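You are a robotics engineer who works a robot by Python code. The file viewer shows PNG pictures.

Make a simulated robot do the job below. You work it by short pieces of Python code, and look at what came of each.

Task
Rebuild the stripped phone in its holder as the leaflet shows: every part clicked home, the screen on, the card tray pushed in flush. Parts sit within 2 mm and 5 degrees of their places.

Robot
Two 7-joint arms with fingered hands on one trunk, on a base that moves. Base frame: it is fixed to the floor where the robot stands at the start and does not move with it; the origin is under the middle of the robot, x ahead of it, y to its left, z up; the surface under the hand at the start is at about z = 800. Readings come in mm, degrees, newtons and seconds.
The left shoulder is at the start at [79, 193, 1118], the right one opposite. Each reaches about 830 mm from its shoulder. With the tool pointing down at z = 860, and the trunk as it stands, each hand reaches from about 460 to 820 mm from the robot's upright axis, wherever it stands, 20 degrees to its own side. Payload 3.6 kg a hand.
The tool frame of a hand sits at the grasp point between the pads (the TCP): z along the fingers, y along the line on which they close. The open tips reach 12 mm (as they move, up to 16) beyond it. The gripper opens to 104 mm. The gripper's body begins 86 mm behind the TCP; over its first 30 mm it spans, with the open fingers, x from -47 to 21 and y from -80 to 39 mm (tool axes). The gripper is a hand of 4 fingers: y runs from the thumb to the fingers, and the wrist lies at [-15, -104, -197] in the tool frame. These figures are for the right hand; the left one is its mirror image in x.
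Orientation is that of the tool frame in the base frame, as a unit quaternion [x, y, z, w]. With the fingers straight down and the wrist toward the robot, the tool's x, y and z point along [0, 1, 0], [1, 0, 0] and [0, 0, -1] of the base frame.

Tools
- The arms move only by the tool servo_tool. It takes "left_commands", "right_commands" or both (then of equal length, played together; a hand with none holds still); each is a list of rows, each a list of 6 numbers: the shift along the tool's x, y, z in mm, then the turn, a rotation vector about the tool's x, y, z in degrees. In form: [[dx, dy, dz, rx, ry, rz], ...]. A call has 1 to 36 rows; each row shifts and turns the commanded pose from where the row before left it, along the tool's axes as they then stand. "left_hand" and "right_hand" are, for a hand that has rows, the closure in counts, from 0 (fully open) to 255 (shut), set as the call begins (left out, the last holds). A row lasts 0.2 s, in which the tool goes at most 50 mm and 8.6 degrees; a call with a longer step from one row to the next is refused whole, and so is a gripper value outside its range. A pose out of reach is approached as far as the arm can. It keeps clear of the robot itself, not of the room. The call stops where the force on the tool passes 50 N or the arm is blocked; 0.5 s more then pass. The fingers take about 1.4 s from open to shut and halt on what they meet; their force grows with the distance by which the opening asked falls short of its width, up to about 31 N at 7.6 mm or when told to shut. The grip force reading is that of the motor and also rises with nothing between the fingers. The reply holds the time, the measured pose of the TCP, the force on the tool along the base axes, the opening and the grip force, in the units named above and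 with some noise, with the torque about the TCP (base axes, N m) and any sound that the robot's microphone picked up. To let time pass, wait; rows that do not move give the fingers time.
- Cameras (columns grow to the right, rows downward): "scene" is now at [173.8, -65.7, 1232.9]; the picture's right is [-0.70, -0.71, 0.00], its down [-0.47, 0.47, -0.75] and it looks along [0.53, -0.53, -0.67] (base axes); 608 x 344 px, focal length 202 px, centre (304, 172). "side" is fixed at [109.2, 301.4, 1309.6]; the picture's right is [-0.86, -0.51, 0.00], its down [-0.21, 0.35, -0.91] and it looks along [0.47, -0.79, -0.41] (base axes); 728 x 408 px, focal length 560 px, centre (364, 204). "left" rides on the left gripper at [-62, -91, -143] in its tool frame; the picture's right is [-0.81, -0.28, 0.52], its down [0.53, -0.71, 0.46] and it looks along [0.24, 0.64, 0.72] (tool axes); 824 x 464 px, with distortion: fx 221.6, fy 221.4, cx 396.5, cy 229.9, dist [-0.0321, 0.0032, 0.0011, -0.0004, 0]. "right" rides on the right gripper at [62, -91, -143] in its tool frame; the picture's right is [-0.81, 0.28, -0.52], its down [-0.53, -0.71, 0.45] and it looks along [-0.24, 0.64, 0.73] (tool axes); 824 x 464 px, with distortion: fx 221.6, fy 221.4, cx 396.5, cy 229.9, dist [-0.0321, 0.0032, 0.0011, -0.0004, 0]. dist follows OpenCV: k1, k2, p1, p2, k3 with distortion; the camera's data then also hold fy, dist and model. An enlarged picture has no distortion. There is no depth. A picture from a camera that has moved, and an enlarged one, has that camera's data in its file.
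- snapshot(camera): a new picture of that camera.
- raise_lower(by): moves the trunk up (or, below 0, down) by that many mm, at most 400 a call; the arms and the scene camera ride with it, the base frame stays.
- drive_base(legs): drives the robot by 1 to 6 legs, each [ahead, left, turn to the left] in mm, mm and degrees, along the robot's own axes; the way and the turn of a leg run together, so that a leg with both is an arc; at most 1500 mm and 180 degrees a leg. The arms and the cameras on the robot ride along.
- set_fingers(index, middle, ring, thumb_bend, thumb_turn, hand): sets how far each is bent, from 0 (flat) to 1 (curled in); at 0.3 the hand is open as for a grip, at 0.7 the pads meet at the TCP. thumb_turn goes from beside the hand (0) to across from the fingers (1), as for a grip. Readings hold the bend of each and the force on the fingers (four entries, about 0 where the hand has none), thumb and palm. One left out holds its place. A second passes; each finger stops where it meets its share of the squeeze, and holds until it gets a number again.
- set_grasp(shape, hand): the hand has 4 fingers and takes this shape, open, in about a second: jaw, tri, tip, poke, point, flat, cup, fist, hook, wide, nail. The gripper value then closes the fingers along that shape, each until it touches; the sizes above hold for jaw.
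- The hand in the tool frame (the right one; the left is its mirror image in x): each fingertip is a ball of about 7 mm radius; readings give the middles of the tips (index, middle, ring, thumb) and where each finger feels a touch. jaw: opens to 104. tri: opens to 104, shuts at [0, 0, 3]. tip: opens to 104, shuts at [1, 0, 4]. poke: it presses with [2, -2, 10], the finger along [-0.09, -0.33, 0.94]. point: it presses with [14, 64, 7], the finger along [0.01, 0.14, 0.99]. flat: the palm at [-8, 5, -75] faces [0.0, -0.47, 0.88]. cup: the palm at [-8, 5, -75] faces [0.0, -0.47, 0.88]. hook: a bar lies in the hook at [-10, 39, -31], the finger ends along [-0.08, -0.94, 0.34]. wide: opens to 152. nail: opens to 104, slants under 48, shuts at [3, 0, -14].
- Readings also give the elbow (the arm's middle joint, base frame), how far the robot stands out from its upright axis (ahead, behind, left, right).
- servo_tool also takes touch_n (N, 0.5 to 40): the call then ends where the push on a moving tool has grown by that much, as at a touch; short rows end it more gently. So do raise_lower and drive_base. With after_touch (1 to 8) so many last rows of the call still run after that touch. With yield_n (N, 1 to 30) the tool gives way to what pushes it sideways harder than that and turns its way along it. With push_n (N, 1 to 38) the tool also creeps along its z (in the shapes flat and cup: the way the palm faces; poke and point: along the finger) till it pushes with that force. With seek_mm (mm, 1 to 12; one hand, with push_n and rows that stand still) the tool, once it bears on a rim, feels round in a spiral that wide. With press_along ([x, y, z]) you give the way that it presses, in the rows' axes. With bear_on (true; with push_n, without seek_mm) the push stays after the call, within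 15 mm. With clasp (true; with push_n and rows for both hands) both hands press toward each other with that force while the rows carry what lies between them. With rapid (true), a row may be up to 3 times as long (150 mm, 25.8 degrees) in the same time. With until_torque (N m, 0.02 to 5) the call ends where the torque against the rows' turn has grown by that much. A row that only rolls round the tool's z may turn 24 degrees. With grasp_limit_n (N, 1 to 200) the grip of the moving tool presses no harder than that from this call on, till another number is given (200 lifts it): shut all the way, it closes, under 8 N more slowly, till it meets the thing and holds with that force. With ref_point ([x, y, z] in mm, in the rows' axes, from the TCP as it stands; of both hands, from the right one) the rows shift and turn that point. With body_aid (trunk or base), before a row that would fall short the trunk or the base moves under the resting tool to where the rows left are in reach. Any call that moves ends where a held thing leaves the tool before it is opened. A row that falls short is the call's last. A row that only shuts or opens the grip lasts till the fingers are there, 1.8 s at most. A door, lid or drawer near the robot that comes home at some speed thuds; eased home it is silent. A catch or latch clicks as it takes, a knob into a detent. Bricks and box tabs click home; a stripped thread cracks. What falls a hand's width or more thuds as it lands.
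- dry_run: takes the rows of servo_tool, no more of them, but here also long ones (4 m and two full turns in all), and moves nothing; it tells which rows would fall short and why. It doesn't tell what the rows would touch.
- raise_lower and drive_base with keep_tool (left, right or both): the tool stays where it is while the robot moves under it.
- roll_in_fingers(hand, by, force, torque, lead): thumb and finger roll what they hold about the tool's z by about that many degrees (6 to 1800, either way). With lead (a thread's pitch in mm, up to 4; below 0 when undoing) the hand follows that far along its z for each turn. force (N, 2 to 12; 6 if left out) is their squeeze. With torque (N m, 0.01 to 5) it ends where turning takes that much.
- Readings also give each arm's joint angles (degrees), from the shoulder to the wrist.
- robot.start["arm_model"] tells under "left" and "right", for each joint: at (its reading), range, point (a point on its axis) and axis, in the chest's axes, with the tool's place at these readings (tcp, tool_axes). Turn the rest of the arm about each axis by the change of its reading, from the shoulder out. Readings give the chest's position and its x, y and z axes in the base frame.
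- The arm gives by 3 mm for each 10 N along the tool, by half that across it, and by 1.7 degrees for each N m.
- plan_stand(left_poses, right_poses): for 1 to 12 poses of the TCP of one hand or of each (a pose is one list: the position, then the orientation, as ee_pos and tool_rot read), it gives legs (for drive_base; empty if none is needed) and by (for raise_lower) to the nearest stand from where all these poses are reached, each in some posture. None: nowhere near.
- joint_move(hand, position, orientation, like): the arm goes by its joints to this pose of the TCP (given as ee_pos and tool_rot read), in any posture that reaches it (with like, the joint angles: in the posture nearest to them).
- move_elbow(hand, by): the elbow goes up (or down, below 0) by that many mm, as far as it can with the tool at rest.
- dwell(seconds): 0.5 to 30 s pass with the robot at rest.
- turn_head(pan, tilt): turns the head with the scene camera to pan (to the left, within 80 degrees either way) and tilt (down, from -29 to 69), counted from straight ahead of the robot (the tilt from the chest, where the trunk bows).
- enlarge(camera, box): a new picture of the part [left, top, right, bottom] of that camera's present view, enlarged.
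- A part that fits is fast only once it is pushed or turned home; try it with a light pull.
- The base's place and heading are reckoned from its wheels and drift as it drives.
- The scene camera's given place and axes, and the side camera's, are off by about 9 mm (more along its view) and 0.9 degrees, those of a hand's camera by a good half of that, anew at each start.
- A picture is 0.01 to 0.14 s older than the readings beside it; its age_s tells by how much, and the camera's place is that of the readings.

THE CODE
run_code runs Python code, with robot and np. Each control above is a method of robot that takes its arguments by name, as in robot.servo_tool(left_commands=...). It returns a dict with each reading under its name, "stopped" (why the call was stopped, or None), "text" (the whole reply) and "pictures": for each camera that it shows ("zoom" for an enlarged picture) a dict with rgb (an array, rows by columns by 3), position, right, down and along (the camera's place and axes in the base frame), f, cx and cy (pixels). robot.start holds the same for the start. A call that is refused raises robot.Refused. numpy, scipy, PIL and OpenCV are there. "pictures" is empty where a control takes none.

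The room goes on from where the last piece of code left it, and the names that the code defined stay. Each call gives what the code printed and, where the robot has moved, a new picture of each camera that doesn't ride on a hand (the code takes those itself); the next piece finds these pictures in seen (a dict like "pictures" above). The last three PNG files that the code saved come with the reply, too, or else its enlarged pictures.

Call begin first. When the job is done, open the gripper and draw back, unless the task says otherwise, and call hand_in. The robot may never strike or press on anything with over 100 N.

Request:
begin()

```text
The code runs in /workdir/runs/start0.
time: 0.0
left_ee_pos: [476.9, -82.5, 1081.4]
left_tool_rot: [0.708, 0.707, 0.001, -0.001]
left_wrist_force: [0.1, -0.4, -0.6]
left_wrist_torque: [0.0, -0.01, -0.01]
left_width: 103.4
left_grasp_force: 0.1
left_shape: jaw
left_bend: [0.3, 0.3, 0.3, 0.3, 0.97]
left_finger forces: [0.0, 0.1, 0.1, 0.0, 0.0, 0.1]
left_fingertips: [[-6.5, 57.6, 3.5], [9.6, 58.8, 4.5], [28.4, 60.1, 0.7], [0.0, -58.0, 2.1]]
left_joint angles: [126.2, 4.9, -64.3, 101.6, 59.6, -115.2, 82.2]
left_elbow: [388.6, 194.2, 1156.5]
right_ee_pos: [380.7, -440.3, 1088.7]
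right_tool_rot: [0.707, 0.707, 0.0, 0.002]
right_wrist_force: [1.7, -0.4, 0.4]
right_wrist_torque: [-0.03, -0.01, 0.02]
right_width: 103.6
right_grasp_force: 0.1
right_shape: jaw
right_bend: [0.3, 0.3, 0.3, 0.3, 0.97]
right_finger forces: [0.0, 0.0, 0.1, 0.0, 0.1, 0.0]
right_fingertips: [[6.0, 57.6, 2.8], [-11.3, 58.5, 4.2], [-28.8, 58.7, -0.4], [0.2, -59.0, 1.7]]
right_joint angles: [11.7, 78.6, 64.8, 115.9, 87.5, -99.3, 15.7]
right_elbow: [79.5, -503.8, 1080.4]
trunk travel left (down, up): [-350.0, 186.0]
robot x, y, heading: [0.1, 2.5, 0.2]
stands out: [554.0, 273.0, 260.0, 565.0]
chest position: [62.1, 0.7, 1127.8]
chest axes: [[0.8515, 0.0, -0.5243], [0.0, 1.0, 0.0], [0.5243, 0.0, 0.8515]]
head pan, tilt: [-44.7, 41.7]
at 0 s; pictures: scene, side
```

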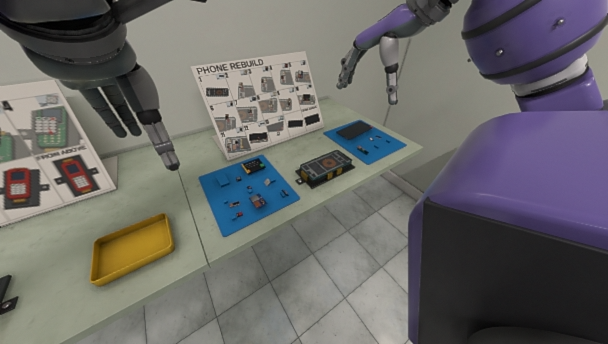

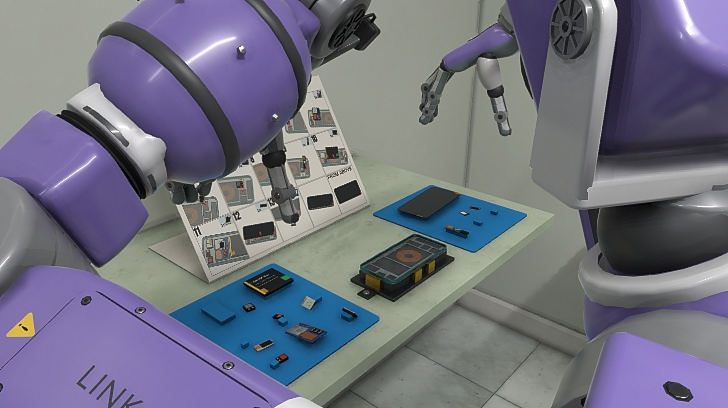

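```python
print(robot.start.keys())
print(robot.start['pictures'].keys())
r=robot.enlarge(camera='scene',box=[180,40,340,170])
print(r['text'])
r=robot.enlarge(camera='side',box=[170,240,390,400])
r=robot.enlarge(camera='side',box=[340,170,540,310])
```

```text
dict_keys(['stopped', 'text', 'time', 'left_ee_pos', 'left_tool_rot', 'left_wrist_force', 'left_wrist_torque', 'left_width', 'left_grasp_force', 'left_shape', 'left_bend', 'left_finger forces', 'left_fingertips', 'left_joint angles', 'left_elbow', 'right_ee_pos', 'right_tool_rot', 'right_wrist_force', 'right_wrist_torque', 'right_width', 'right_grasp_force', 'right_shape', 'right_bend', 'right_finger forces', 'right_fingertips', 'right_joint angles', 'right_elbow', 'trunk travel left (down, up)', 'robot x, y, heading', 'stands out', 'chest position', 'chest axes', 'head pan, tilt', 'pictures', 'arm_model'])
dict_keys(['scene', 'right', 'left', 'side'])
2.65 times; it has an f, cx and cy of its own
at 0 s; pictures: 002_zoom.png, 003_zoom.png, 004_zoom.png
```

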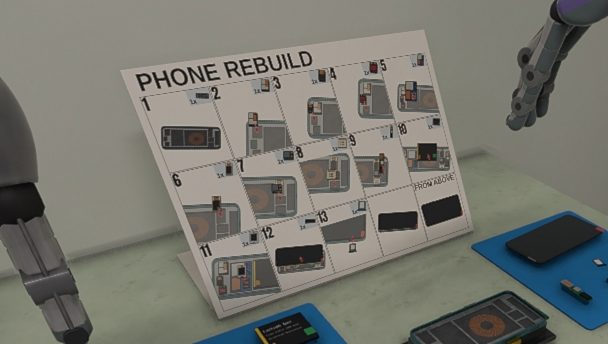

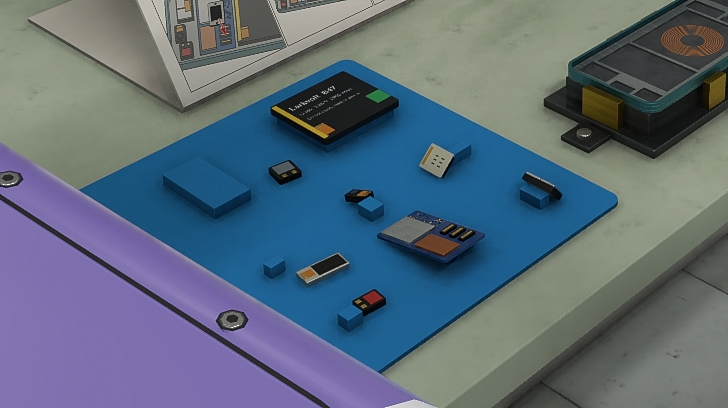

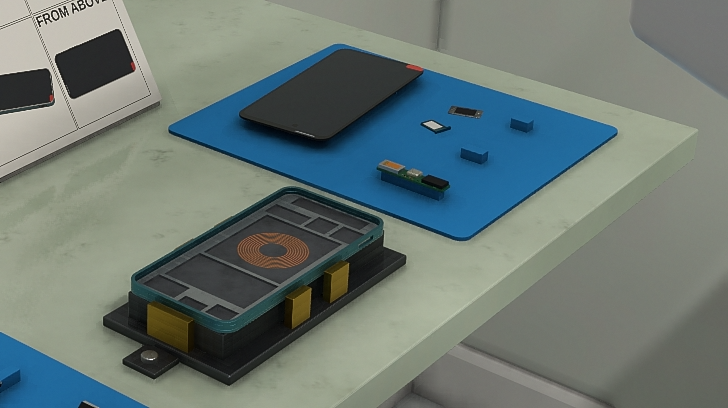

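```python
import numpy as np, cv2, json
from PIL import Image
from scipy.spatial.transform import Rotation as Rot
def save(p,name):
    Image.fromarray(np.asarray(p['rgb'] if isinstance(p,dict) else p).astype(np.uint8)).save(name)
for k,p in robot.start['pictures'].items():
    print(k,{a:b for a,b in p.items() if a!='rgb'})
save(robot.start['pictures']['left'],'l.png');save(robot.start['pictures']['right'],'r.png')
print(json.dumps(robot.start['arm_model']))
```

```text
scene {'position': array([ 173.8,  -65.7, 1232.9]), 'right': array([-0.7036, -0.7106,  0.    ]), 'down': array([-0.4728,  0.4681, -0.7466]), 'along': array([ 0.5305, -0.5253, -0.6653]), 'f': 202.2, 'cx': 304.0, 'cy': 172.0, 'age_s': 0.027}
right {'position': array([ 289.8, -377.6, 1232.2]), 'right': array([ 0.2753, -0.8093,  0.5189]), 'down': array([-0.7126, -0.5341, -0.4548]), 'along': array([ 0.6452, -0.2445, -0.7238]), 'f': 221.6, 'cx': 396.5, 'cy': 229.9, 'fy': 221.4, 'dist': array([-0.0321,  0.0032,  0.0011, -0.0004,  0.    ]), 'model': 'radial', 'age_s': 0.043}
left {'position': array([ 387.3, -144.4, 1223.3]), 'right': array([-0.2754, -0.8105, -0.5169]), 'down': array([-0.7136,  0.5327, -0.4551]), 'along': array([ 0.6442,  0.2436, -0.7251]), 'f': 221.6, 'cx': 396.5, 'cy': 229.9, 'fy': 221.4, 'dist': array([-0.0321,  0.0032,  0.0011, -0.0004,  0.    ]), 'model': 'radial', 'age_s': 0.02}
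side {'position': array([ 109.2,  301.4, 1309.6]), 'right': array([-0.8601, -0.5101,  0.    ]), 'down': array([-0.2075,  0.3498, -0.9136]), 'along': array([ 0.466 , -0.7858, -0.4067]), 'f': 560.5, 'cx': 364.0, 'cy': 204.0, 'age_s': 0.063}
{"left": {"at": [126.16, 4.95, -64.31, 101.64, 59.57, -115.17, 82.22], "range": [[-66.0, 170.0], [-23.0, 147.0], [-147.0, 147.0], [2.0, 144.0], [-164.0, 164.0], [-115.0, 115.0], [-172.0, 172.0]], "point": [[20.0, 124.6, 0.0], [20.0, 192.6, 0.0], [95.3, 200.7, 55.0], [265.3, 193.3, 194.9], [254.8, 107.9, 238.9], [186.0, -67.7, 291.6], [237.2, -67.7, 271.5]], "axis": [[0.0, -1.0, 0.0], [-0.59, 0.0, 0.8074], [-0.8044, -0.0863, -0.5878], [0.5619, -0.4318, -0.7055], [0.3513, 0.8968, -0.2691], [-0.3611, -0.1354, -0.9226], [-0.9312, 0.0, 0.3645]], "slides": [false, false, false, false, false, false, false], "tcp": [378.4, -82.7, 178.4], "tool_axes": [[0.0, 1.0, 0.0], [0.8515, 0.0, 0.5244], [0.5244, 0.0, -0.8515]]}, "right": {"at": [11.72, 78.58, 64.79, 115.95, 87.53, -99.27, 15.65], "range": [[-66.0, 170.0], [-23.0, 147.0], [-147.0, 147.0], [2.0, 144.0], [-164.0, 164.0], [-115.0, 115.0], [-172.0, 172.0]], "point": [[20.0, -124.6, 0.0], [20.0, -192.6, 0.0], [23.8, -284.4, -18.2], [39.5, -503.7, -32.7], [61.6, -507.0, 61.4], [99.8, -454.5, 246.1], [151.1, -454.6, 226.2]], "axis": [[0.0, -1.0, 0.0], [-0.9792, 0.0, -0.2031], [0.0402, -0.9802, -0.1939], [-0.9707, -0.0844, 0.2251], [0.1955, 0.2678, 0.9434], [0.0978, -0.9625, 0.2529], [0.9316, -0.0008, -0.3635]], "slides": [false, false, false, false, false, false, false], "tcp": [292.3, -439.8, 133.1], "tool_axes": [[0.0003, 1.0, -0.0017], [0.851, 0.0007, 0.5252], [0.5252, -0.0015, -0.851]]}}
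at 0 s; pictures: l.png, r.png
```

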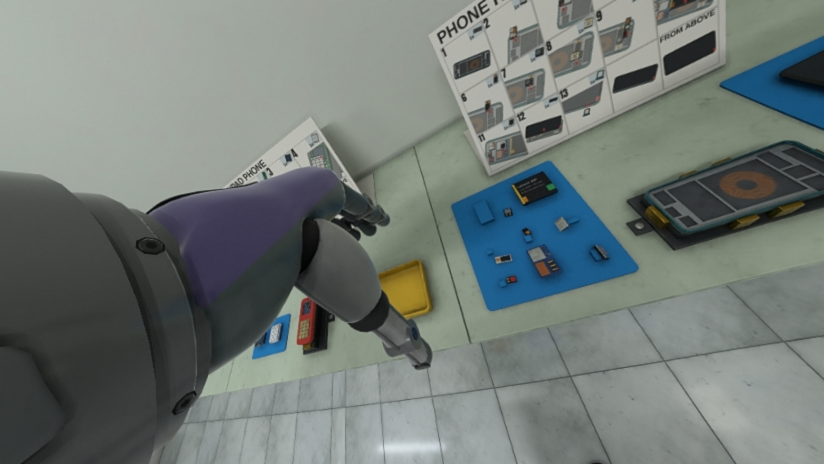

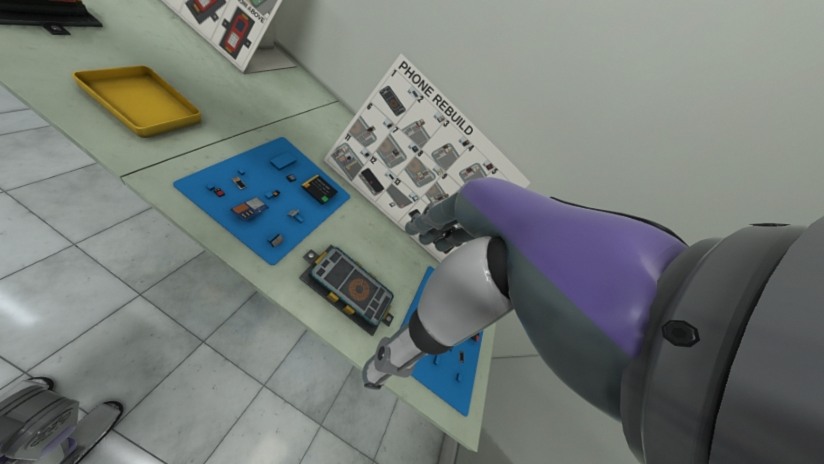

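```python
lib = r'''
import numpy as np, cv2
from PIL import Image, ImageDraw
from scipy.spatial.transform import Rotation as Rot
def save(p,name):
    Image.fromarray(np.asarray(p['rgb'] if isinstance(p,dict) else p).astype(np.uint8)).save(name)
def camR(p):
    R=np.array([p['right'],p['down'],p['along']],float)
    u,s,vt=np.linalg.svd(R); return u@vt
def proj(p,X):
    X=np.asarray(X,float); c=(X-p['position'])@camR(p).T
    x=c[...,0]/c[...,2]; y=c[...,1]/c[...,2]
    if p.get('dist') is not None:
        k1,k2,p1,p2,k3=p['dist']; r2=x*x+y*y; f=1+k1*r2+k2*r2**2+k3*r2**3
        x,y=x*f+2*p1*x*y+p2*(r2+2*x*x), y*f+p1*(r2+2*y*y)+2*p2*x*y
    return np.stack([p['f']*x+p['cx'],p.get('fy',p['f'])*y+p['cy']],-1)
def ray(p,uv):
    u,v=uv; x=(u-p['cx'])/p['f']; y=(v-p['cy'])/p.get('fy',p['f'])
    if p.get('dist') is not None:
        K=np.eye(3); xy=cv2.undistortPointsIter(np.array([[[x,y]]],float),K,np.array(p['dist'],float),None,None,(3,100,1e-9))[0,0]; x,y=xy
    d=np.array([x,y,1.])@camR(p); return d/np.linalg.norm(d)
def hit(p,uv,z):
    d=ray(p,uv); o=np.asarray(p['position'],float); return o+d*(z-o[2])/d[2]
def tri(obs):
    A=np.zeros((3,3)); b=np.zeros(3)
    for p,uv in obs:
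        d=ray(p,uv); M=np.eye(3)-np.outer(d,d); A+=M; b+=M@p['position']
    X=np.linalg.solve(A,b)
    return X,[float(np.round(np.linalg.norm(np.cross(X-p['position'],ray(p,uv))),2)) for p,uv in obs]
def ortho(p,xc,yc,z,hx,hy,s,grid=None):
    # picture: up=+x, left=+y
    W=int(2*hy*s);H=int(2*hx*s)
    ys=yc+hy-(np.arange(W)+.5)/s; xs=xc+hx-(np.arange(H)+.5)/s
    X=np.stack([np.repeat(xs[:,None],W,1),np.repeat(ys[None],H,0),np.full((H,W),z)],-1)
    uv=proj(p,X).astype(np.float32)-0.5
    im=cv2.remap(np.ascontiguousarray(p['rgb']).astype(np.uint8),uv[...,0],uv[...,1],cv2.INTER_CUBIC)
    if grid:
        ov=im.copy()
        for x in np.arange(np.ceil((xc-hx)/grid)*grid,xc+hx,grid):
            r=int((xc+hx-x)*s); cv2.line(ov,(0,r),(W,r),(255,255,0),1); cv2.putText(im,'%g'%x,(2,r-2),0,0.4,(255,255,255),1);cv2.putText(ov,'%g'%x,(2,r-2),0,0.4,(255,255,255),1)
        for y in np.arange(np.ceil((yc-hy)/grid)*grid,yc+hy,grid):
            c=int((yc+hy-y)*s); cv2.line(ov,(c,0),(c,H),(255,255,0),1); cv2.putText(im,'%g'%y,(c+2,12),0,0.4,(255,255,255),1);cv2.putText(ov,'%g'%y,(c+2,12),0,0.4,(255,255,255),1)
        im=cv2.addWeighted(im,0.75,ov,0.25,0)
    return im
'''
open('lib.py','w').write(lib); exec(lib)
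P=robot.start['pictures']
save(ortho(P['right'],560,-330,800,200,400,1.5,50),'o1.png')
save(ortho(P['left'],560,-330,800,200,400,1.5,50),'o2.png')
save(ortho(P['side'],560,-330,800,200,400,1.5,50),'o3.png')
```

```text
at 0 s; pictures: o1.png, o2.png, o3.png
```

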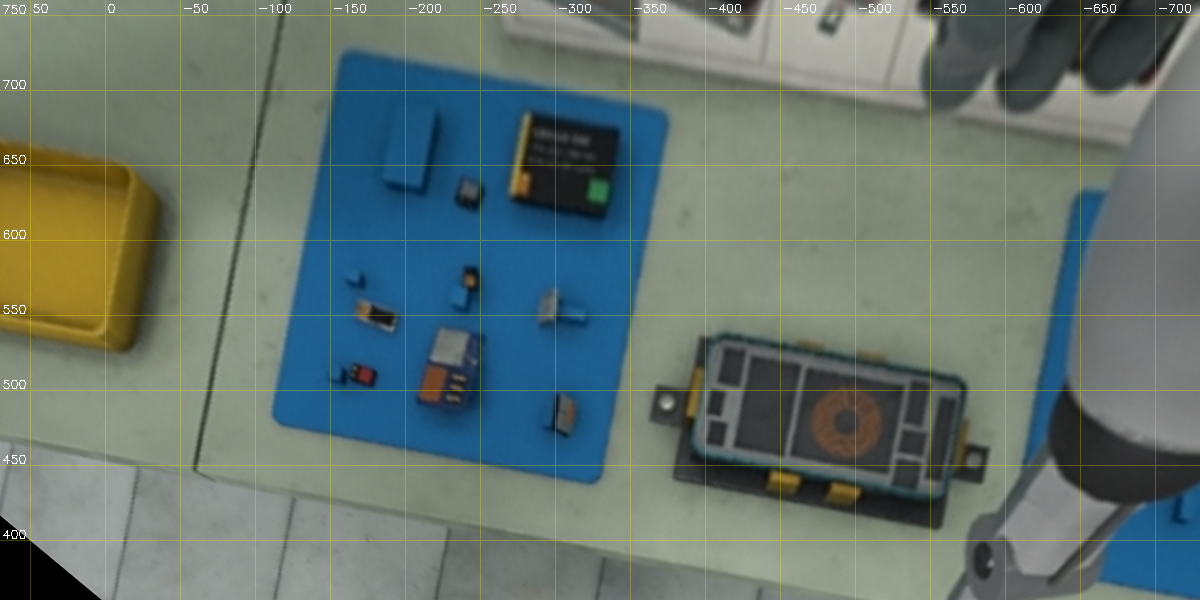

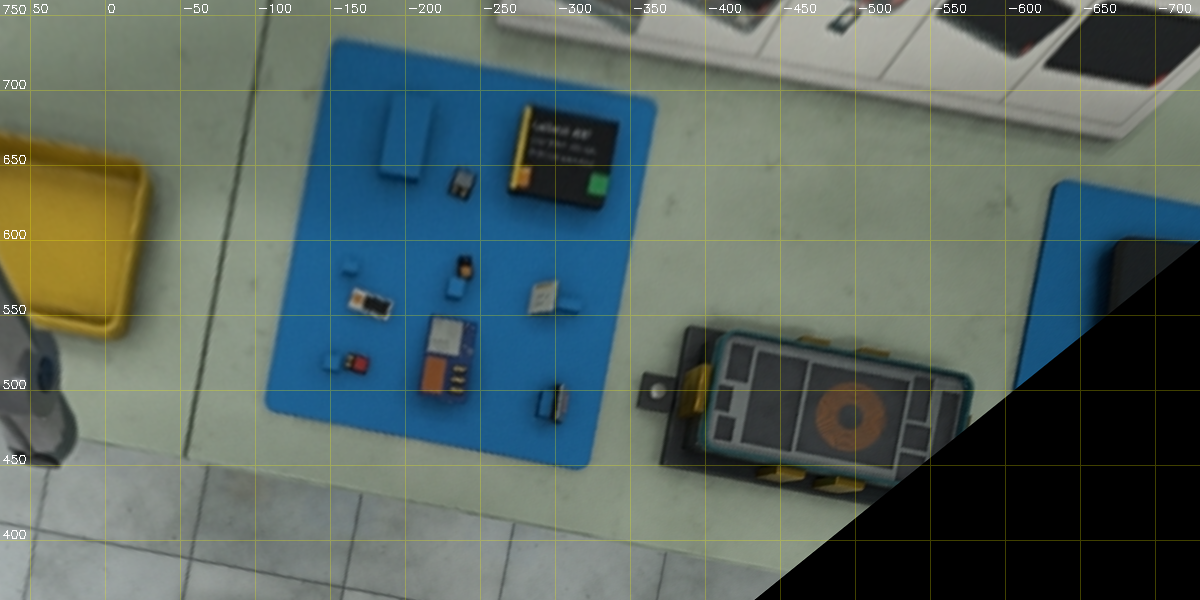

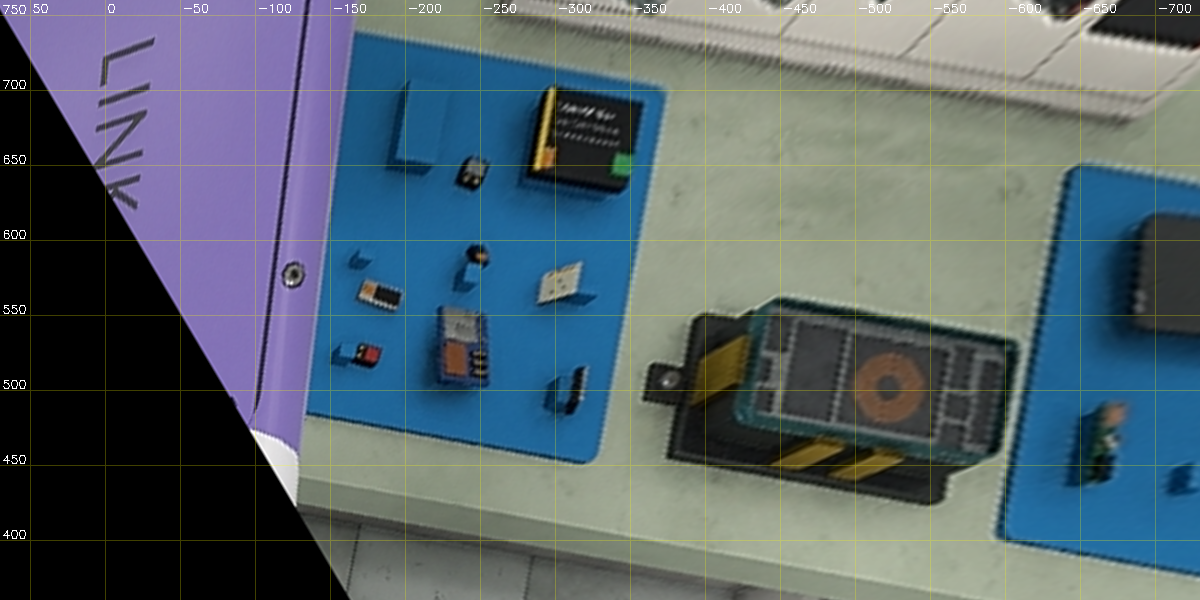

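```python
for i,b in enumerate([[430,10,590,100],[450,90,610,180],[570,0,740,96]]):
    r=robot.enlarge(camera='left',box=b); save(r['pictures']['zoom'],f'z{i}.png')
    print(r['text'],r['pictures']['zoom']['rgb'].shape)
```

```text
4.55 times; it has an f, cx and cy of its own (460, 824, 3)
4.77 times; it has an f, cx and cy of its own (460, 824, 3)
4.07 times; it has an f, cx and cy of its own (460, 824, 3)
at 0 s; pictures: z0.png, z1.png, z2.png
```

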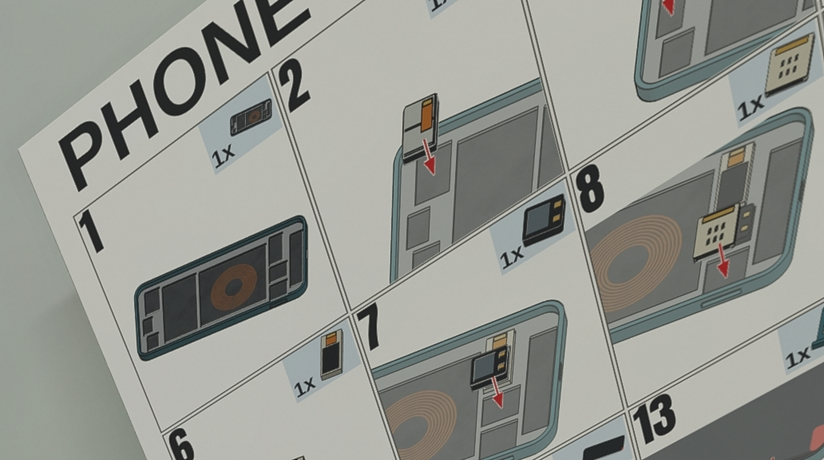

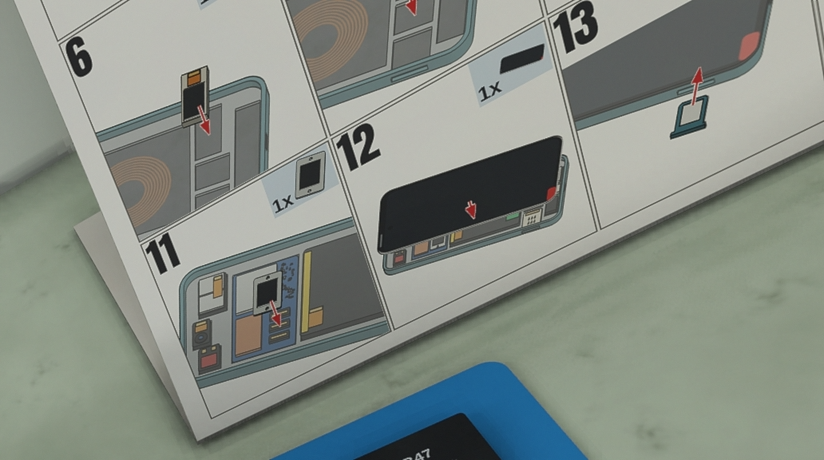

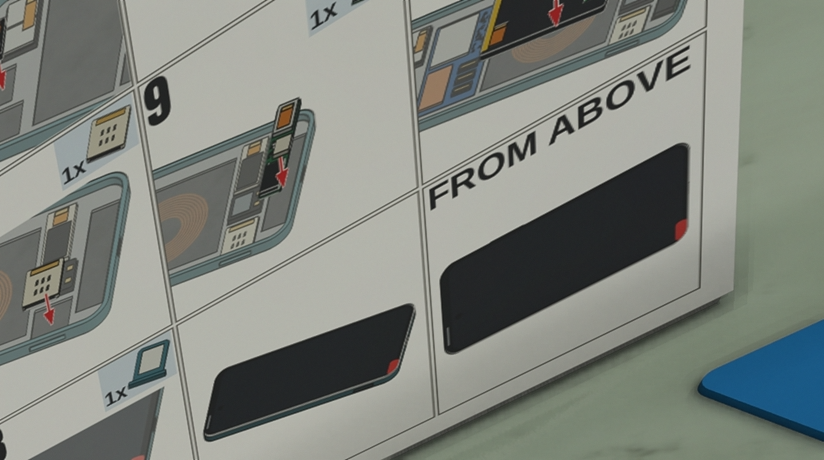

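```python
S={}
for i,b in enumerate([[235,255,356,323],[235,310,356,378],[340,225,461,293]]):
    r=robot.enlarge(camera='side',box=b); S[i]=r['pictures']['zoom']; save(S[i],f'z{i}.png')
```

```text
at 0 s; pictures: z0.png, z1.png, z2.png
```

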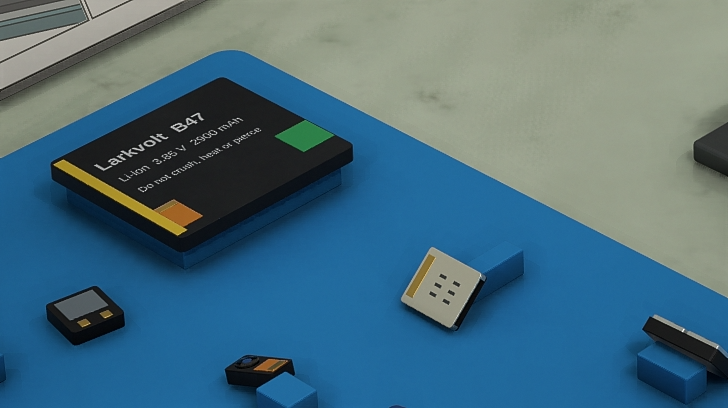

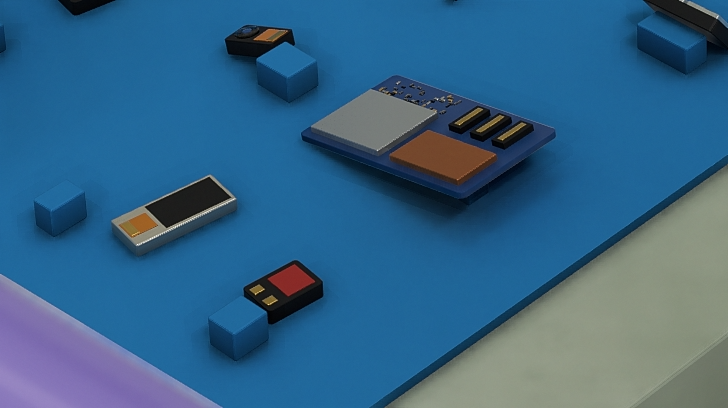

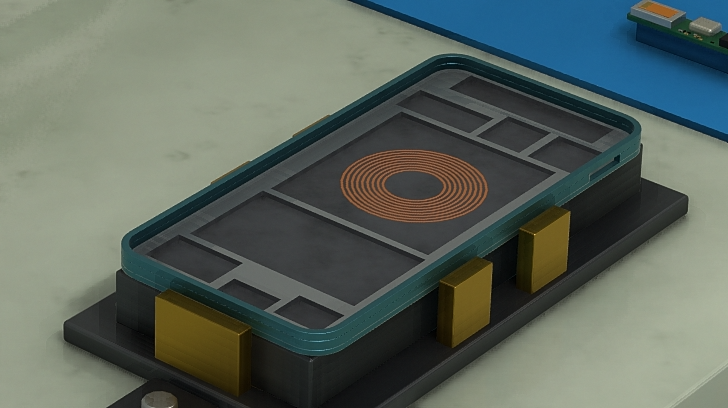

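```python
for i,b in enumerate([[390,178,511,246],[270,280,391,348]]):
    r=robot.enlarge(camera='side',box=b); S[3+i]=r['pictures']['zoom']; save(S[3+i],f'z{i}.png')
```

```text
at 0 s; pictures: z0.png, z1.png
```

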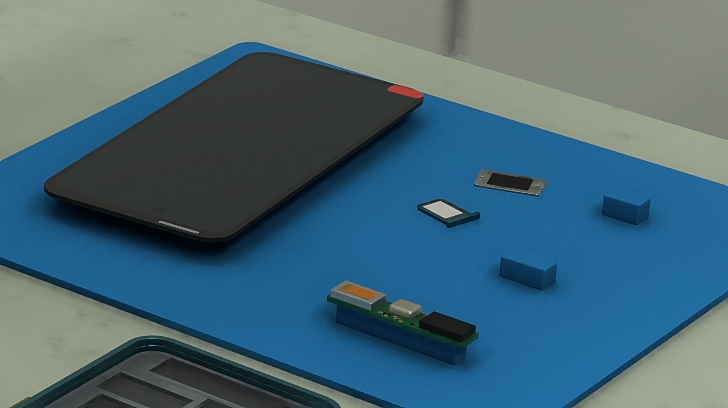

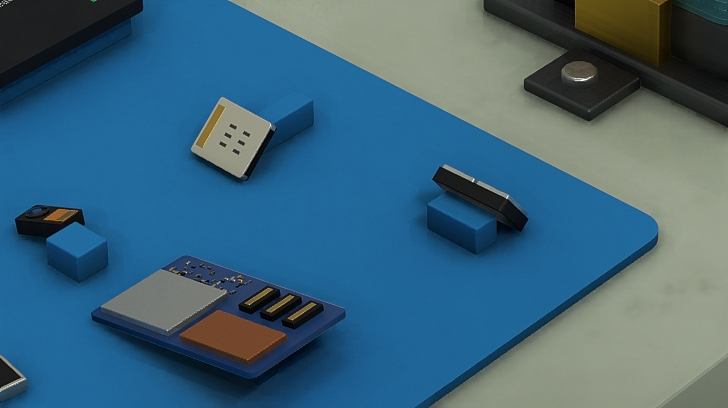

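```python
r=robot.turn_head(pan=-80,tilt=25); print(r['text']); 
save(robot.snapshot(camera='scene')['pictures']['scene'],'a.png')
r=robot.turn_head(pan=-20,tilt=69);
save(robot.snapshot(camera='scene')['pictures']['scene'],'b.png')
r=robot.turn_head(pan=30,tilt=25);
```

```text
time: 1.4
left_ee_pos: [476.9, -82.5, 1081.4]
left_tool_rot: [0.708, 0.707, 0.001, -0.001]
left_wrist_force: [0.0, -0.4, 0.1]
left_wrist_torque: [0.03, 0.01, 0.02]
left_width: 103.4
left_grasp_force: 0.2
left_shape: jaw
left_bend: [0.3, 0.3, 0.3, 0.3, 0.97]
left_finger forces: [0.1, 0.1, 0.0, 0.1, 0.0, 0.1]
left_fingertips: [[-6.5, 57.6, 3.5], [9.6, 58.8, 4.5], [28.4, 60.1, 0.7], [0.0, -58.0, 2.1]]
left_joint angles: [126.2, 4.9, -64.3, 101.6, 59.6, -115.2, 82.2]
left_elbow: [388.6, 194.2, 1156.5]
right_ee_pos: [380.7, -440.3, 1088.7]
right_tool_rot: [0.707, 0.707, 0.0, 0.002]
right_wrist_force: [-1.2, 0.3, 0.8]
right_wrist_torque: [0.02, 0.0, 0.01]
right_width: 103.6
right_grasp_force: 0.0
right_shape: jaw
right_bend: [0.3, 0.3, 0.3, 0.3, 0.97]
right_finger forces: [0.0, 0.0, 0.0, 0.1, 0.0, 0.1]
right_fingertips: [[6.0, 57.6, 2.8], [-11.3, 58.5, 4.2], [-28.8, 58.7, -0.4], [0.2, -59.0, 1.7]]
right_joint angles: [11.7, 78.6, 64.8, 115.9, 87.5, -99.3, 15.6]
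right_elbow: [79.5, -503.8, 1080.4]
trunk travel left (down, up): [-350.0, 186.0]
robot x, y, heading: [0.1, 2.5, 0.2]
stands out: [554.0, 273.0, 260.0, 565.0]
chest position: [62.1, 0.7, 1127.8]
chest axes: [[0.8515, 0.0, -0.5243], [0.0, 1.0, 0.0], [0.5243, 0.0, 0.8515]]
head pan, tilt: [-80.0, 24.9]
at 5 s; pictures: scene, side, a.png, b.png
```

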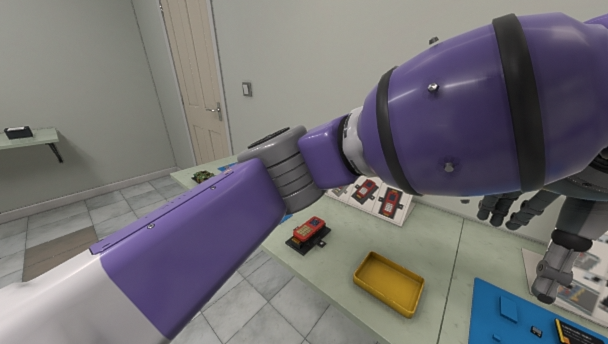

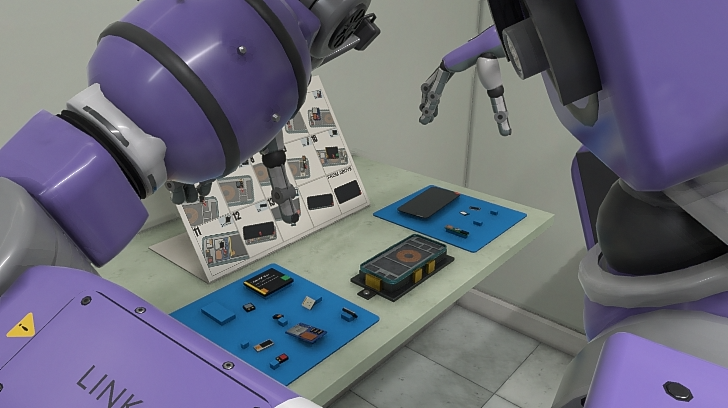

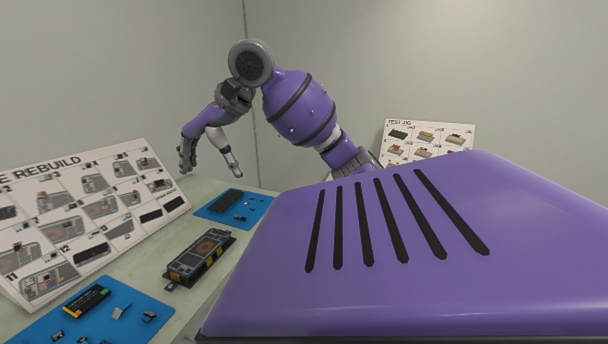

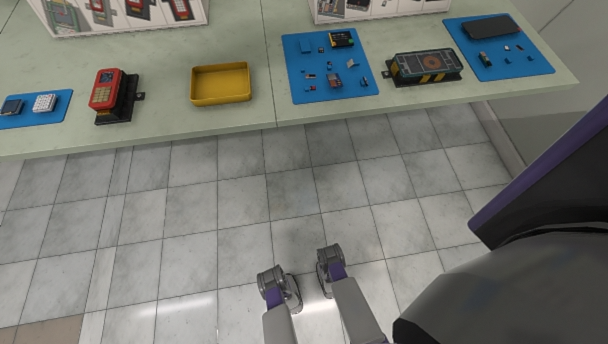

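```python
lib2 = r'''
ST={}
def upd(r):
    for k,v in r.items():
        if k not in('pictures','text'): ST[k]=v
    return r
def pose(h):
    return np.array(ST[h+'_ee_pos'],float), Rot.from_quat(ST[h+'_tool_rot']).as_matrix()
R0=np.array([[0,1,0],[1,0,0],[0,0,-1.]]).T
def Rz(a): return Rot.from_euler('z',a,degrees=True).as_matrix()
def Rx(a): return Rot.from_euler('x',a,degrees=True).as_matrix()
def Ry(a): return Rot.from_euler('y',a,degrees=True).as_matrix()
def Rd(yaw): return Rz(yaw)@R0
def yawof(R): return float(np.degrees(np.arctan2(R[1,1],R[0,1])))
def mkrows(p0,Ra,p1,Rb,step=40,astep=7.5,n=None):
    p0=np.asarray(p0,float);p1=np.asarray(p1,float)
    rv=Rot.from_matrix(Ra.T@Rb).as_rotvec()
    if n is None: n=max(1,int(np.ceil(np.linalg.norm(p1-p0)/step)),int(np.ceil(np.degrees(np.linalg.norm(rv))/astep)))
    rows=[];R=Ra.copy()
    for i in range(n):
        rows.append([float(x) for x in list(R.T@(p1-p0)/n)+list(np.degrees(rv/n))]); R=R@Rot.from_rotvec(rv/n).as_matrix()
    return rows
Z6=[0.]*6
def brief(h):
    p,R=pose(h)
    return f"{h} t={ST['time']} p={np.round(p,1)} yaw={yawof(R):.1f} z={np.round(R[:,2],3)} F={ST[h+'_wrist_force']} w={ST[h+'_width']} g={ST[h+'_grasp_force']} ff={ST[h+'_finger forces']} stop={ST['stopped']}"
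def extra(r):
    keys=('time','left_','right_','trunk travel','robot x','stands out','chest ','head pan')
    return ' | '.join(l for l in r['text'].split('\n') if l and not l.startswith(keys))
def servo(h,rows,hand=None,quiet=False,**kw):
    a={h+'_commands':rows}
    if hand is not None: a[h+'_hand']=int(hand)
    r=upd(robot.servo_tool(**a,**kw))
    e=extra(r)
    if not quiet: print(brief(h),e)
    elif r['stopped'] or e: print('!!',brief(h),e)
    return r
def goto(h,p1,R1=None,step=40,astep=7.5,hold=0,**kw):
    p0,Ra=pose(h)
    if R1 is None: R1=Ra
    rows=mkrows(p0,Ra,p1,R1,step,astep)+[Z6]*hold
    while len(rows)>36:
        r=servo(h,rows[:30],**kw); rows=rows[30:]
        if r['stopped']: return r
    return servo(h,rows,**kw)
def dry(h,p1,R1):
    p0,Ra=pose(h)
    rows=mkrows(p0,Ra,p1,R1,80,15)
    r=robot.dry_run(**{h+'_commands':rows}); return r['text']
def snap(c): 
    return robot.snapshot(camera=c)['pictures'][c]
def zoom(c,box):
    return robot.enlarge(camera=c,box=[int(round(b)) for b in box])['pictures']['zoom']
'''
open('lib2.py','w').write(lib2); exec(lib2)
upd(r)
print(hit(P['side'],(500,325),0),hit(P['side'],(570,355),0))
p,R=pose('right')
print(dry('right',p,Rd(-60)))
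```

```text
[  570.04698292 -1507.23623709     0.        ] [  297.75820928 -1462.01338101     0.        ]
every row is in reach
right fingertips at the last pose, as now bent (base frame): [[415.0, -487.0, 1085.0], [401.0, -496.0, 1084.0], [386.0, -505.0, 1088.0], [351.0, -389.0, 1086.0]]
at 5 s; pictures: scene, side
```

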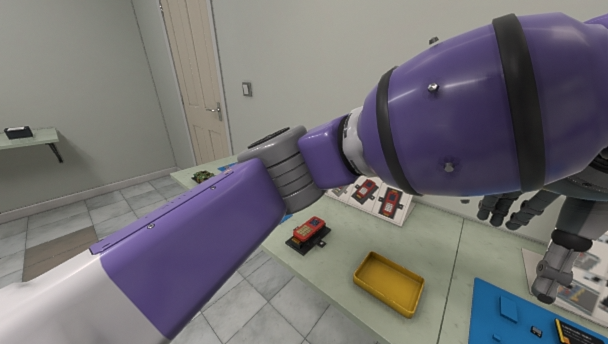

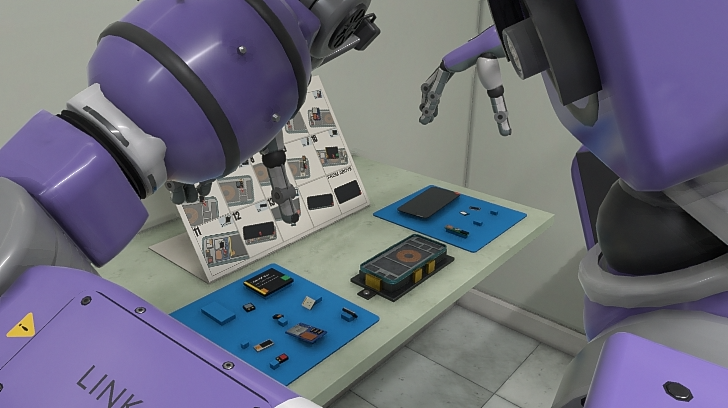

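```python
p,R=pose('right')
goto('right',p,Rd(-80))
a=snap('right'); save(a,'a.png')
robot.turn_head(pan=-80,tilt=45)
```

```text
right t=8.1 p=[ 380.8 -439.8 1089.1] yaw=-79.9 z=[ 0.    -0.002 -1.   ] F=[0.3, 0.5, 0.3] w=103.7 g=0.0 ff=[0.1, 0.0, 0.1, 0.0, 0.1, 0.1] stop=None right joints allow a turn about the tool's z of: [100.0, -20.0]
at 10 s; pictures: scene, side, a.png
```

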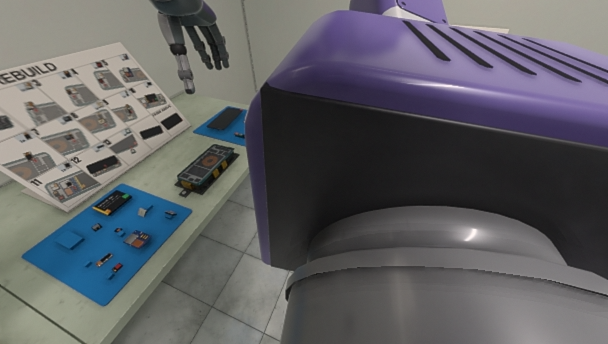

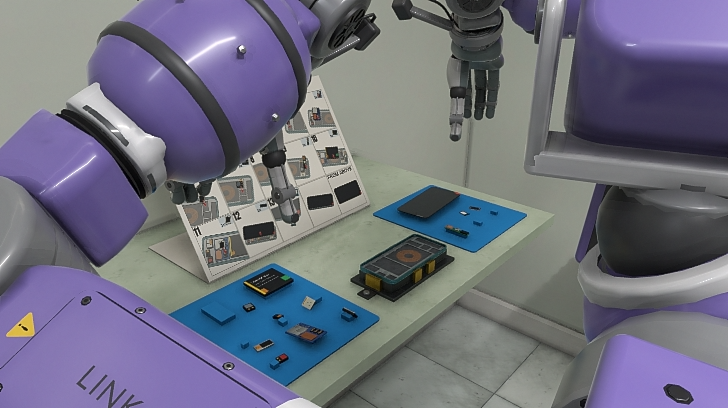

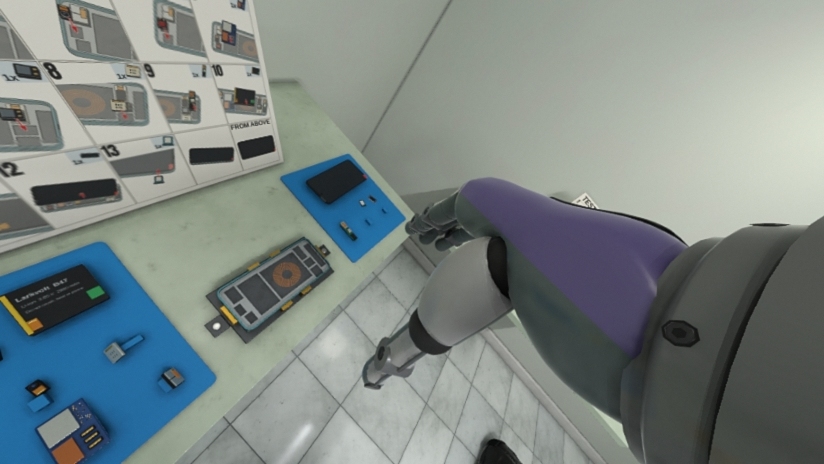

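```python
print(hit(a,(520,325),800),hit(a,(625,445),800),hit(a,(570,385),800))
for i,b in enumerate([[40,0,270,100],[0,60,170,156],[140,50,290,150]]):
    save(zoom('right',b),f'z{i}.png')
```

```text
[-146.82865172 -784.03740686  800.        ] [-686.67317838 -687.3949814   800.        ] [-394.30346872 -729.58262785  800.        ]
at 10 s; pictures: z0.png, z1.png, z2.png
```

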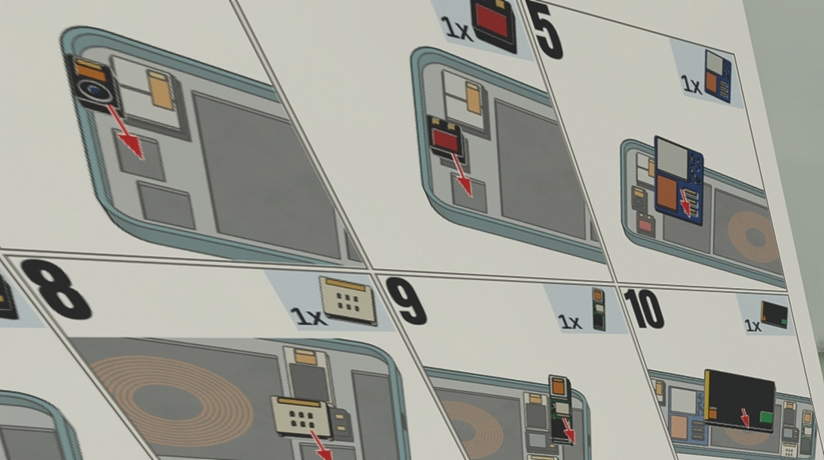

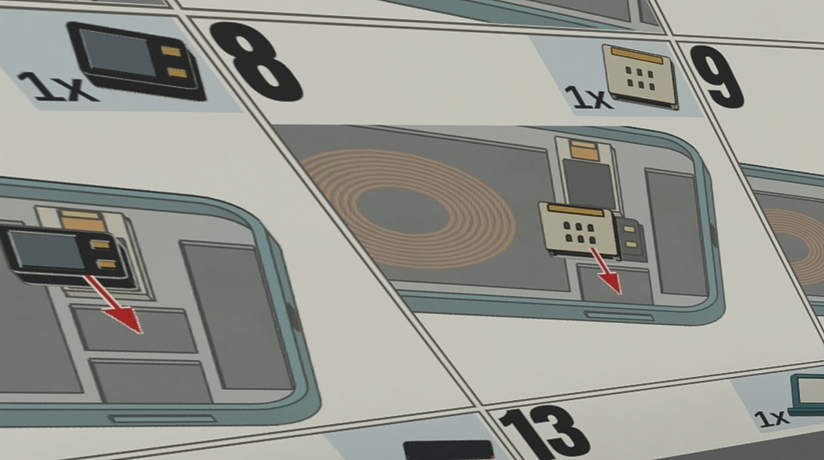

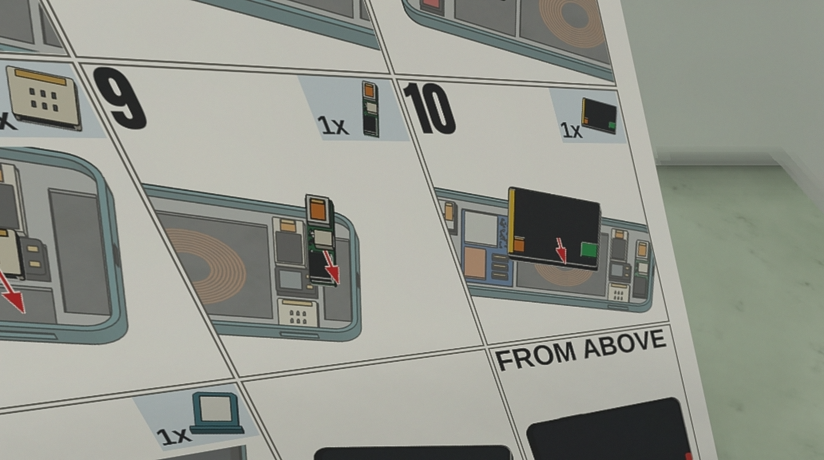

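```python
import time
p,R=pose('right')
goto('right',[430,-250,1089],Rd(0))
goto('left',[477,150,1085],Rd(0))
r=upd(robot.drive_base(legs=[[0,0,-10.5],[0,-330,0]])); print(r['text'])
r=upd(robot.turn_head(pan=0,tilt=35))
```

```text
right t=13.1 p=[ 427.8 -251.2 1088.5] yaw=0.3 z=[-0.006 -0.    -1.   ] F=[-0.4, -0.2, -0.1] w=103.7 g=0.1 ff=[0.0, 0.0, 0.0, 0.1, 0.0, 0.0] stop=None right joints allow a turn about the tool's z of: [40.0, -190.0]
left t=14.8 p=[ 479.2  149.1 1085.6] yaw=-0.2 z=[ 0.     0.003 -1.   ] F=[0.2, -0.1, 0.5] w=103.4 g=0.0 ff=[0.1, 0.0, 0.1, 0.1, 0.1, 0.0] stop=None left joints allow a turn about the tool's z of: [200.0, -130.0]
time: 19.2
left_ee_pos: [435.6, -276.3, 1084.9]
left_tool_rot: [0.769, 0.639, -0.001, 0.0]
left_wrist_force: [-0.4, -0.7, 0.2]
left_wrist_torque: [-0.05, 0.01, 0.01]
left_width: 103.4
left_grasp_force: 0.0
left_shape: jaw
left_bend: [0.3, 0.3, 0.3, 0.3, 0.97]
left_finger forces: [0.1, 0.1, 0.0, 0.1, 0.1, 0.1]
left_fingertips: [[-6.5, 57.6, 3.5], [9.6, 58.8, 4.5], [28.4, 60.1, 0.7], [0.0, -58.0, 2.1]]
left_joint angles: [135.5, 51.7, -71.5, 122.8, 78.0, -97.6, 68.0]
left_elbow: [297.3, 23.7, 1176.8]
right_ee_pos: [312.2, -661.2, 1088.2]
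right_tool_rot: [0.769, 0.64, -0.001, -0.003]
right_wrist_force: [0.4, 0.2, 0.1]
right_wrist_torque: [-0.02, -0.04, -0.01]
right_width: 103.7
right_grasp_force: 0.1
right_shape: jaw
right_bend: [0.3, 0.3, 0.3, 0.3, 0.97]
right_finger forces: [0.0, 0.0, 0.0, 0.1, 0.0, 0.0]
right_fingertips: [[6.0, 57.6, 2.8], [-11.3, 58.5, 4.2], [-28.8, 58.7, -0.4], [0.2, -59.0, 1.7]]
right_joint angles: [27.6, 116.2, 30.3, 129.9, 97.2, -67.3, 54.1]
right_elbow: [-32.4, -815.8, 1264.3]
trunk travel left (down, up): [-348.0, 188.0]
robot x, y, heading: [-63.7, -336.9, -10.5]
stands out: [554.0, 274.0, 490.0, 542.0]
chest position: [0.3, -348.8, 1125.5]
chest axes: [[0.8364, -0.155, -0.5258], [0.182, 0.9833, -0.0005], [0.5171, -0.0952, 0.8506]]
head pan, tilt: [-79.9, 45.1]
at 21 s; pictures: scene, side
```

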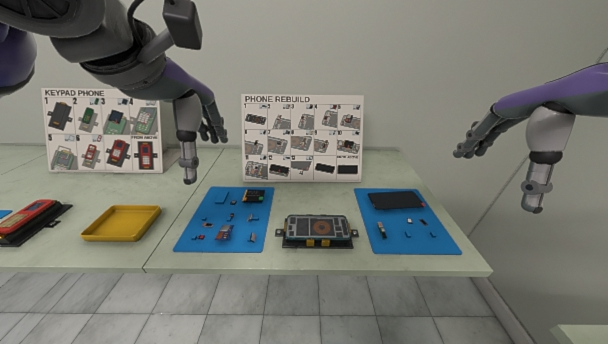

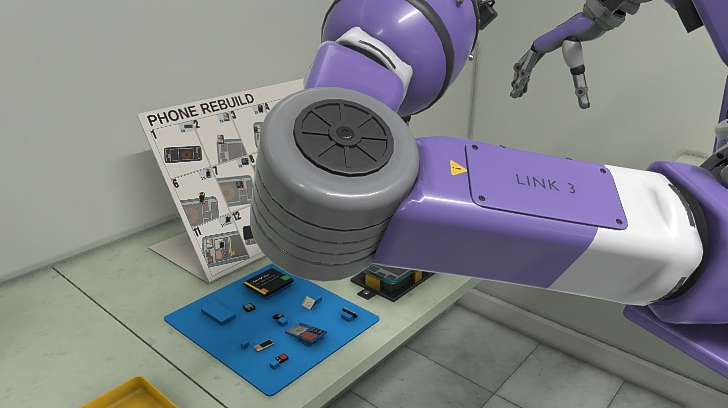

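```python
lib3=r'''
TH=-10.5; OW=np.array([-63.7,-336.9,0.]); RW=Rz(TH)
def b2w(p): return RW.T@(np.asarray(p,float)-OW)
def w2b(p): return RW@np.asarray(p,float)+OW
def pose(h):
    return b2w(ST[h+'_ee_pos']), RW.T@Rot.from_quat(ST[h+'_tool_rot']).as_matrix()
def force(h): return RW.T@np.array(ST[h+'_wrist_force'])
def conv(p,cam,r=None):
    q=dict(p); q['position']=b2w(p['position'])
    for k in('right','down','along'): q[k]=RW.T@np.asarray(p[k],float)
    q['cam']=cam
    if cam in('left','right'): q['tp'],q['tR']=pose(cam); q['tips']=np.array(ST[cam+'_fingertips'])
    return q
def snap(c): return conv(robot.snapshot(camera=c)['pictures'][c],c)
def zoom(c,box): return conv(robot.enlarge(camera=c,box=[int(round(b)) for b in box])['pictures']['zoom'],c)
def brief(h):
    p,R=pose(h)
    return f"{h} t={ST['time']} p={np.round(p,1)} yaw={yawof(R):.1f} z={np.round(R[:,2],3)} F={np.round(force(h),1)} w={ST[h+'_width']} g={ST[h+'_grasp_force']} ff={ST[h+'_finger forces']} stop={ST['stopped']}"
SZ={'left':(824,464),'right':(824,464),'scene':(608,344),'side':(728,408)}
def zoomat(c,X,k=6,base=None):
    if base is None: base=snap(c)
    u,v=proj(base,X); W,H=SZ[c]; w=W/k/2;h=H/k/2
    u=np.clip(u,w,W-w);v=np.clip(v,h,H-h)
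    return zoom(c,[u-w,v-h,u+w,v+h])
'''
open('lib3.py','w').write(lib3); exec(lib3)
np.set_printoptions(suppress=True,precision=3,linewidth=200)
print(brief('left'));print(brief('right'))
for i,b in enumerate([[236,92,306,145],[296,92,366,145],[238,135,326,186]]):
    save(zoom('scene',b),f'z{i}.png')
```

```text
left t=21.1 p=[ 479.5  150.7 1086.2] yaw=-0.1 z=[-0.001 -0.002 -1.   ] F=[-0.8 -0.1  0. ] w=103.4 g=0.1 ff=[0.0, 0.1, 0.0, 0.1, 0.1, 0.0] stop=None
right t=21.1 p=[ 428.9 -251.9 1089.2] yaw=0.0 z=[-0.006  0.002 -1.   ] F=[ 0.   0.4 -0.1] w=103.7 g=0.0 ff=[0.0, 0.0, 0.0, 0.0, 0.1, 0.0] stop=None
at 21 s; pictures: z0.png, z1.png, z2.png
```

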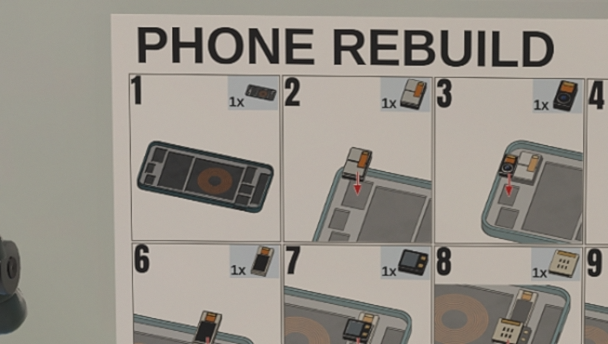

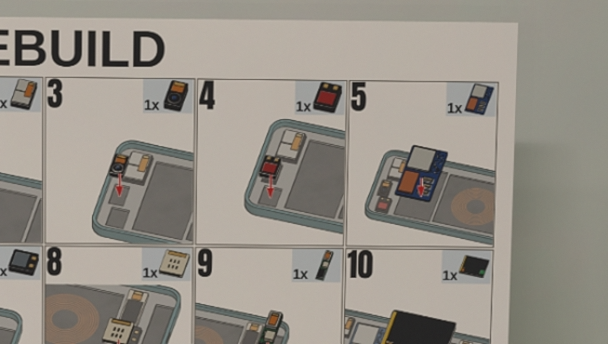

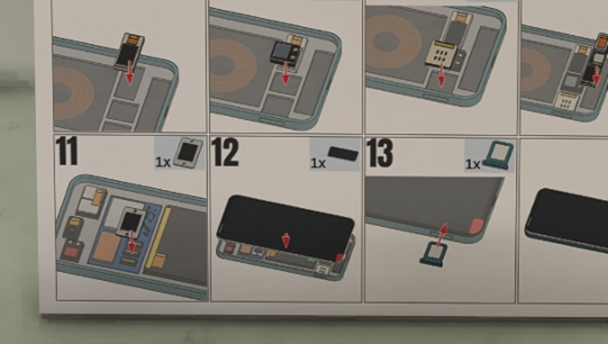

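```python
r=upd(robot.set_grasp(shape='nail',hand='left')); r=upd(robot.set_grasp(shape='nail',hand='right')); print(r['text'])
upd(robot.turn_head(pan=0,tilt=45))
sc=snap('scene')
z=zoom('scene',[160,130,470,260])
save(ortho(z,620,-50,800,200,420,1.6,50),'o1.png')
```

```text
time: 23.0
left_ee_pos: [435.2, -276.1, 1086.2]
left_tool_rot: [0.769, 0.639, -0.001, 0.0]
left_wrist_force: [0.0, 0.5, 0.4]
left_wrist_torque: [0.02, -0.01, -0.01]
left_width: 97.6
left_grasp_force: 0.1
left_shape: nail
left_bend: [0.31, 0.93, 0.95, 0.3, 0.97]
left_finger forces: [0.0, 0.0, 0.1, 0.1, 0.0, 0.1]
left_fingertips: [[0.6, 57.3, 1.9], [9.4, -4.9, -46.4], [24.6, -7.3, -54.7], [0.5, -60.1, 1.8]]
left_joint angles: [135.5, 51.7, -71.5, 122.8, 78.0, -97.6, 68.0]
left_elbow: [294.8, 24.6, 1176.1]
right_ee_pos: [312.0, -662.6, 1089.3]
right_tool_rot: [0.769, 0.64, -0.001, -0.003]
right_wrist_force: [0.9, -0.4, -0.3]
right_wrist_torque: [0.03, 0.01, -0.02]
right_width: 97.7
right_grasp_force: 0.1
right_shape: nail
right_bend: [0.31, 0.9, 0.92, 0.3, 0.97]
right_finger forces: [0.1, 0.0, 0.1, 0.0, 0.0, 0.0]
right_fingertips: [[-0.1, 57.9, 1.6], [-9.1, -2.8, -43.4], [-25.1, -8.6, -50.5], [0.2, -59.0, 1.7]]
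right_joint angles: [27.6, 116.2, 30.3, 129.9, 97.2, -67.3, 54.1]
right_elbow: [-32.4, -815.8, 1264.3]
trunk travel left (down, up): [-348.0, 188.0]
robot x, y, heading: [-63.8, -337.1, -10.5]
stands out: [545.0, 274.0, 489.0, 543.0]
chest position: [-1.0, -350.1, 1125.1]
chest axes: [[0.8364, -0.1548, -0.5258], [0.182, 0.9833, 0.0], [0.517, -0.0957, 0.8506]]
head pan, tilt: [0.0, 35.0]
at 25 s; pictures: scene, side, o1.png
```

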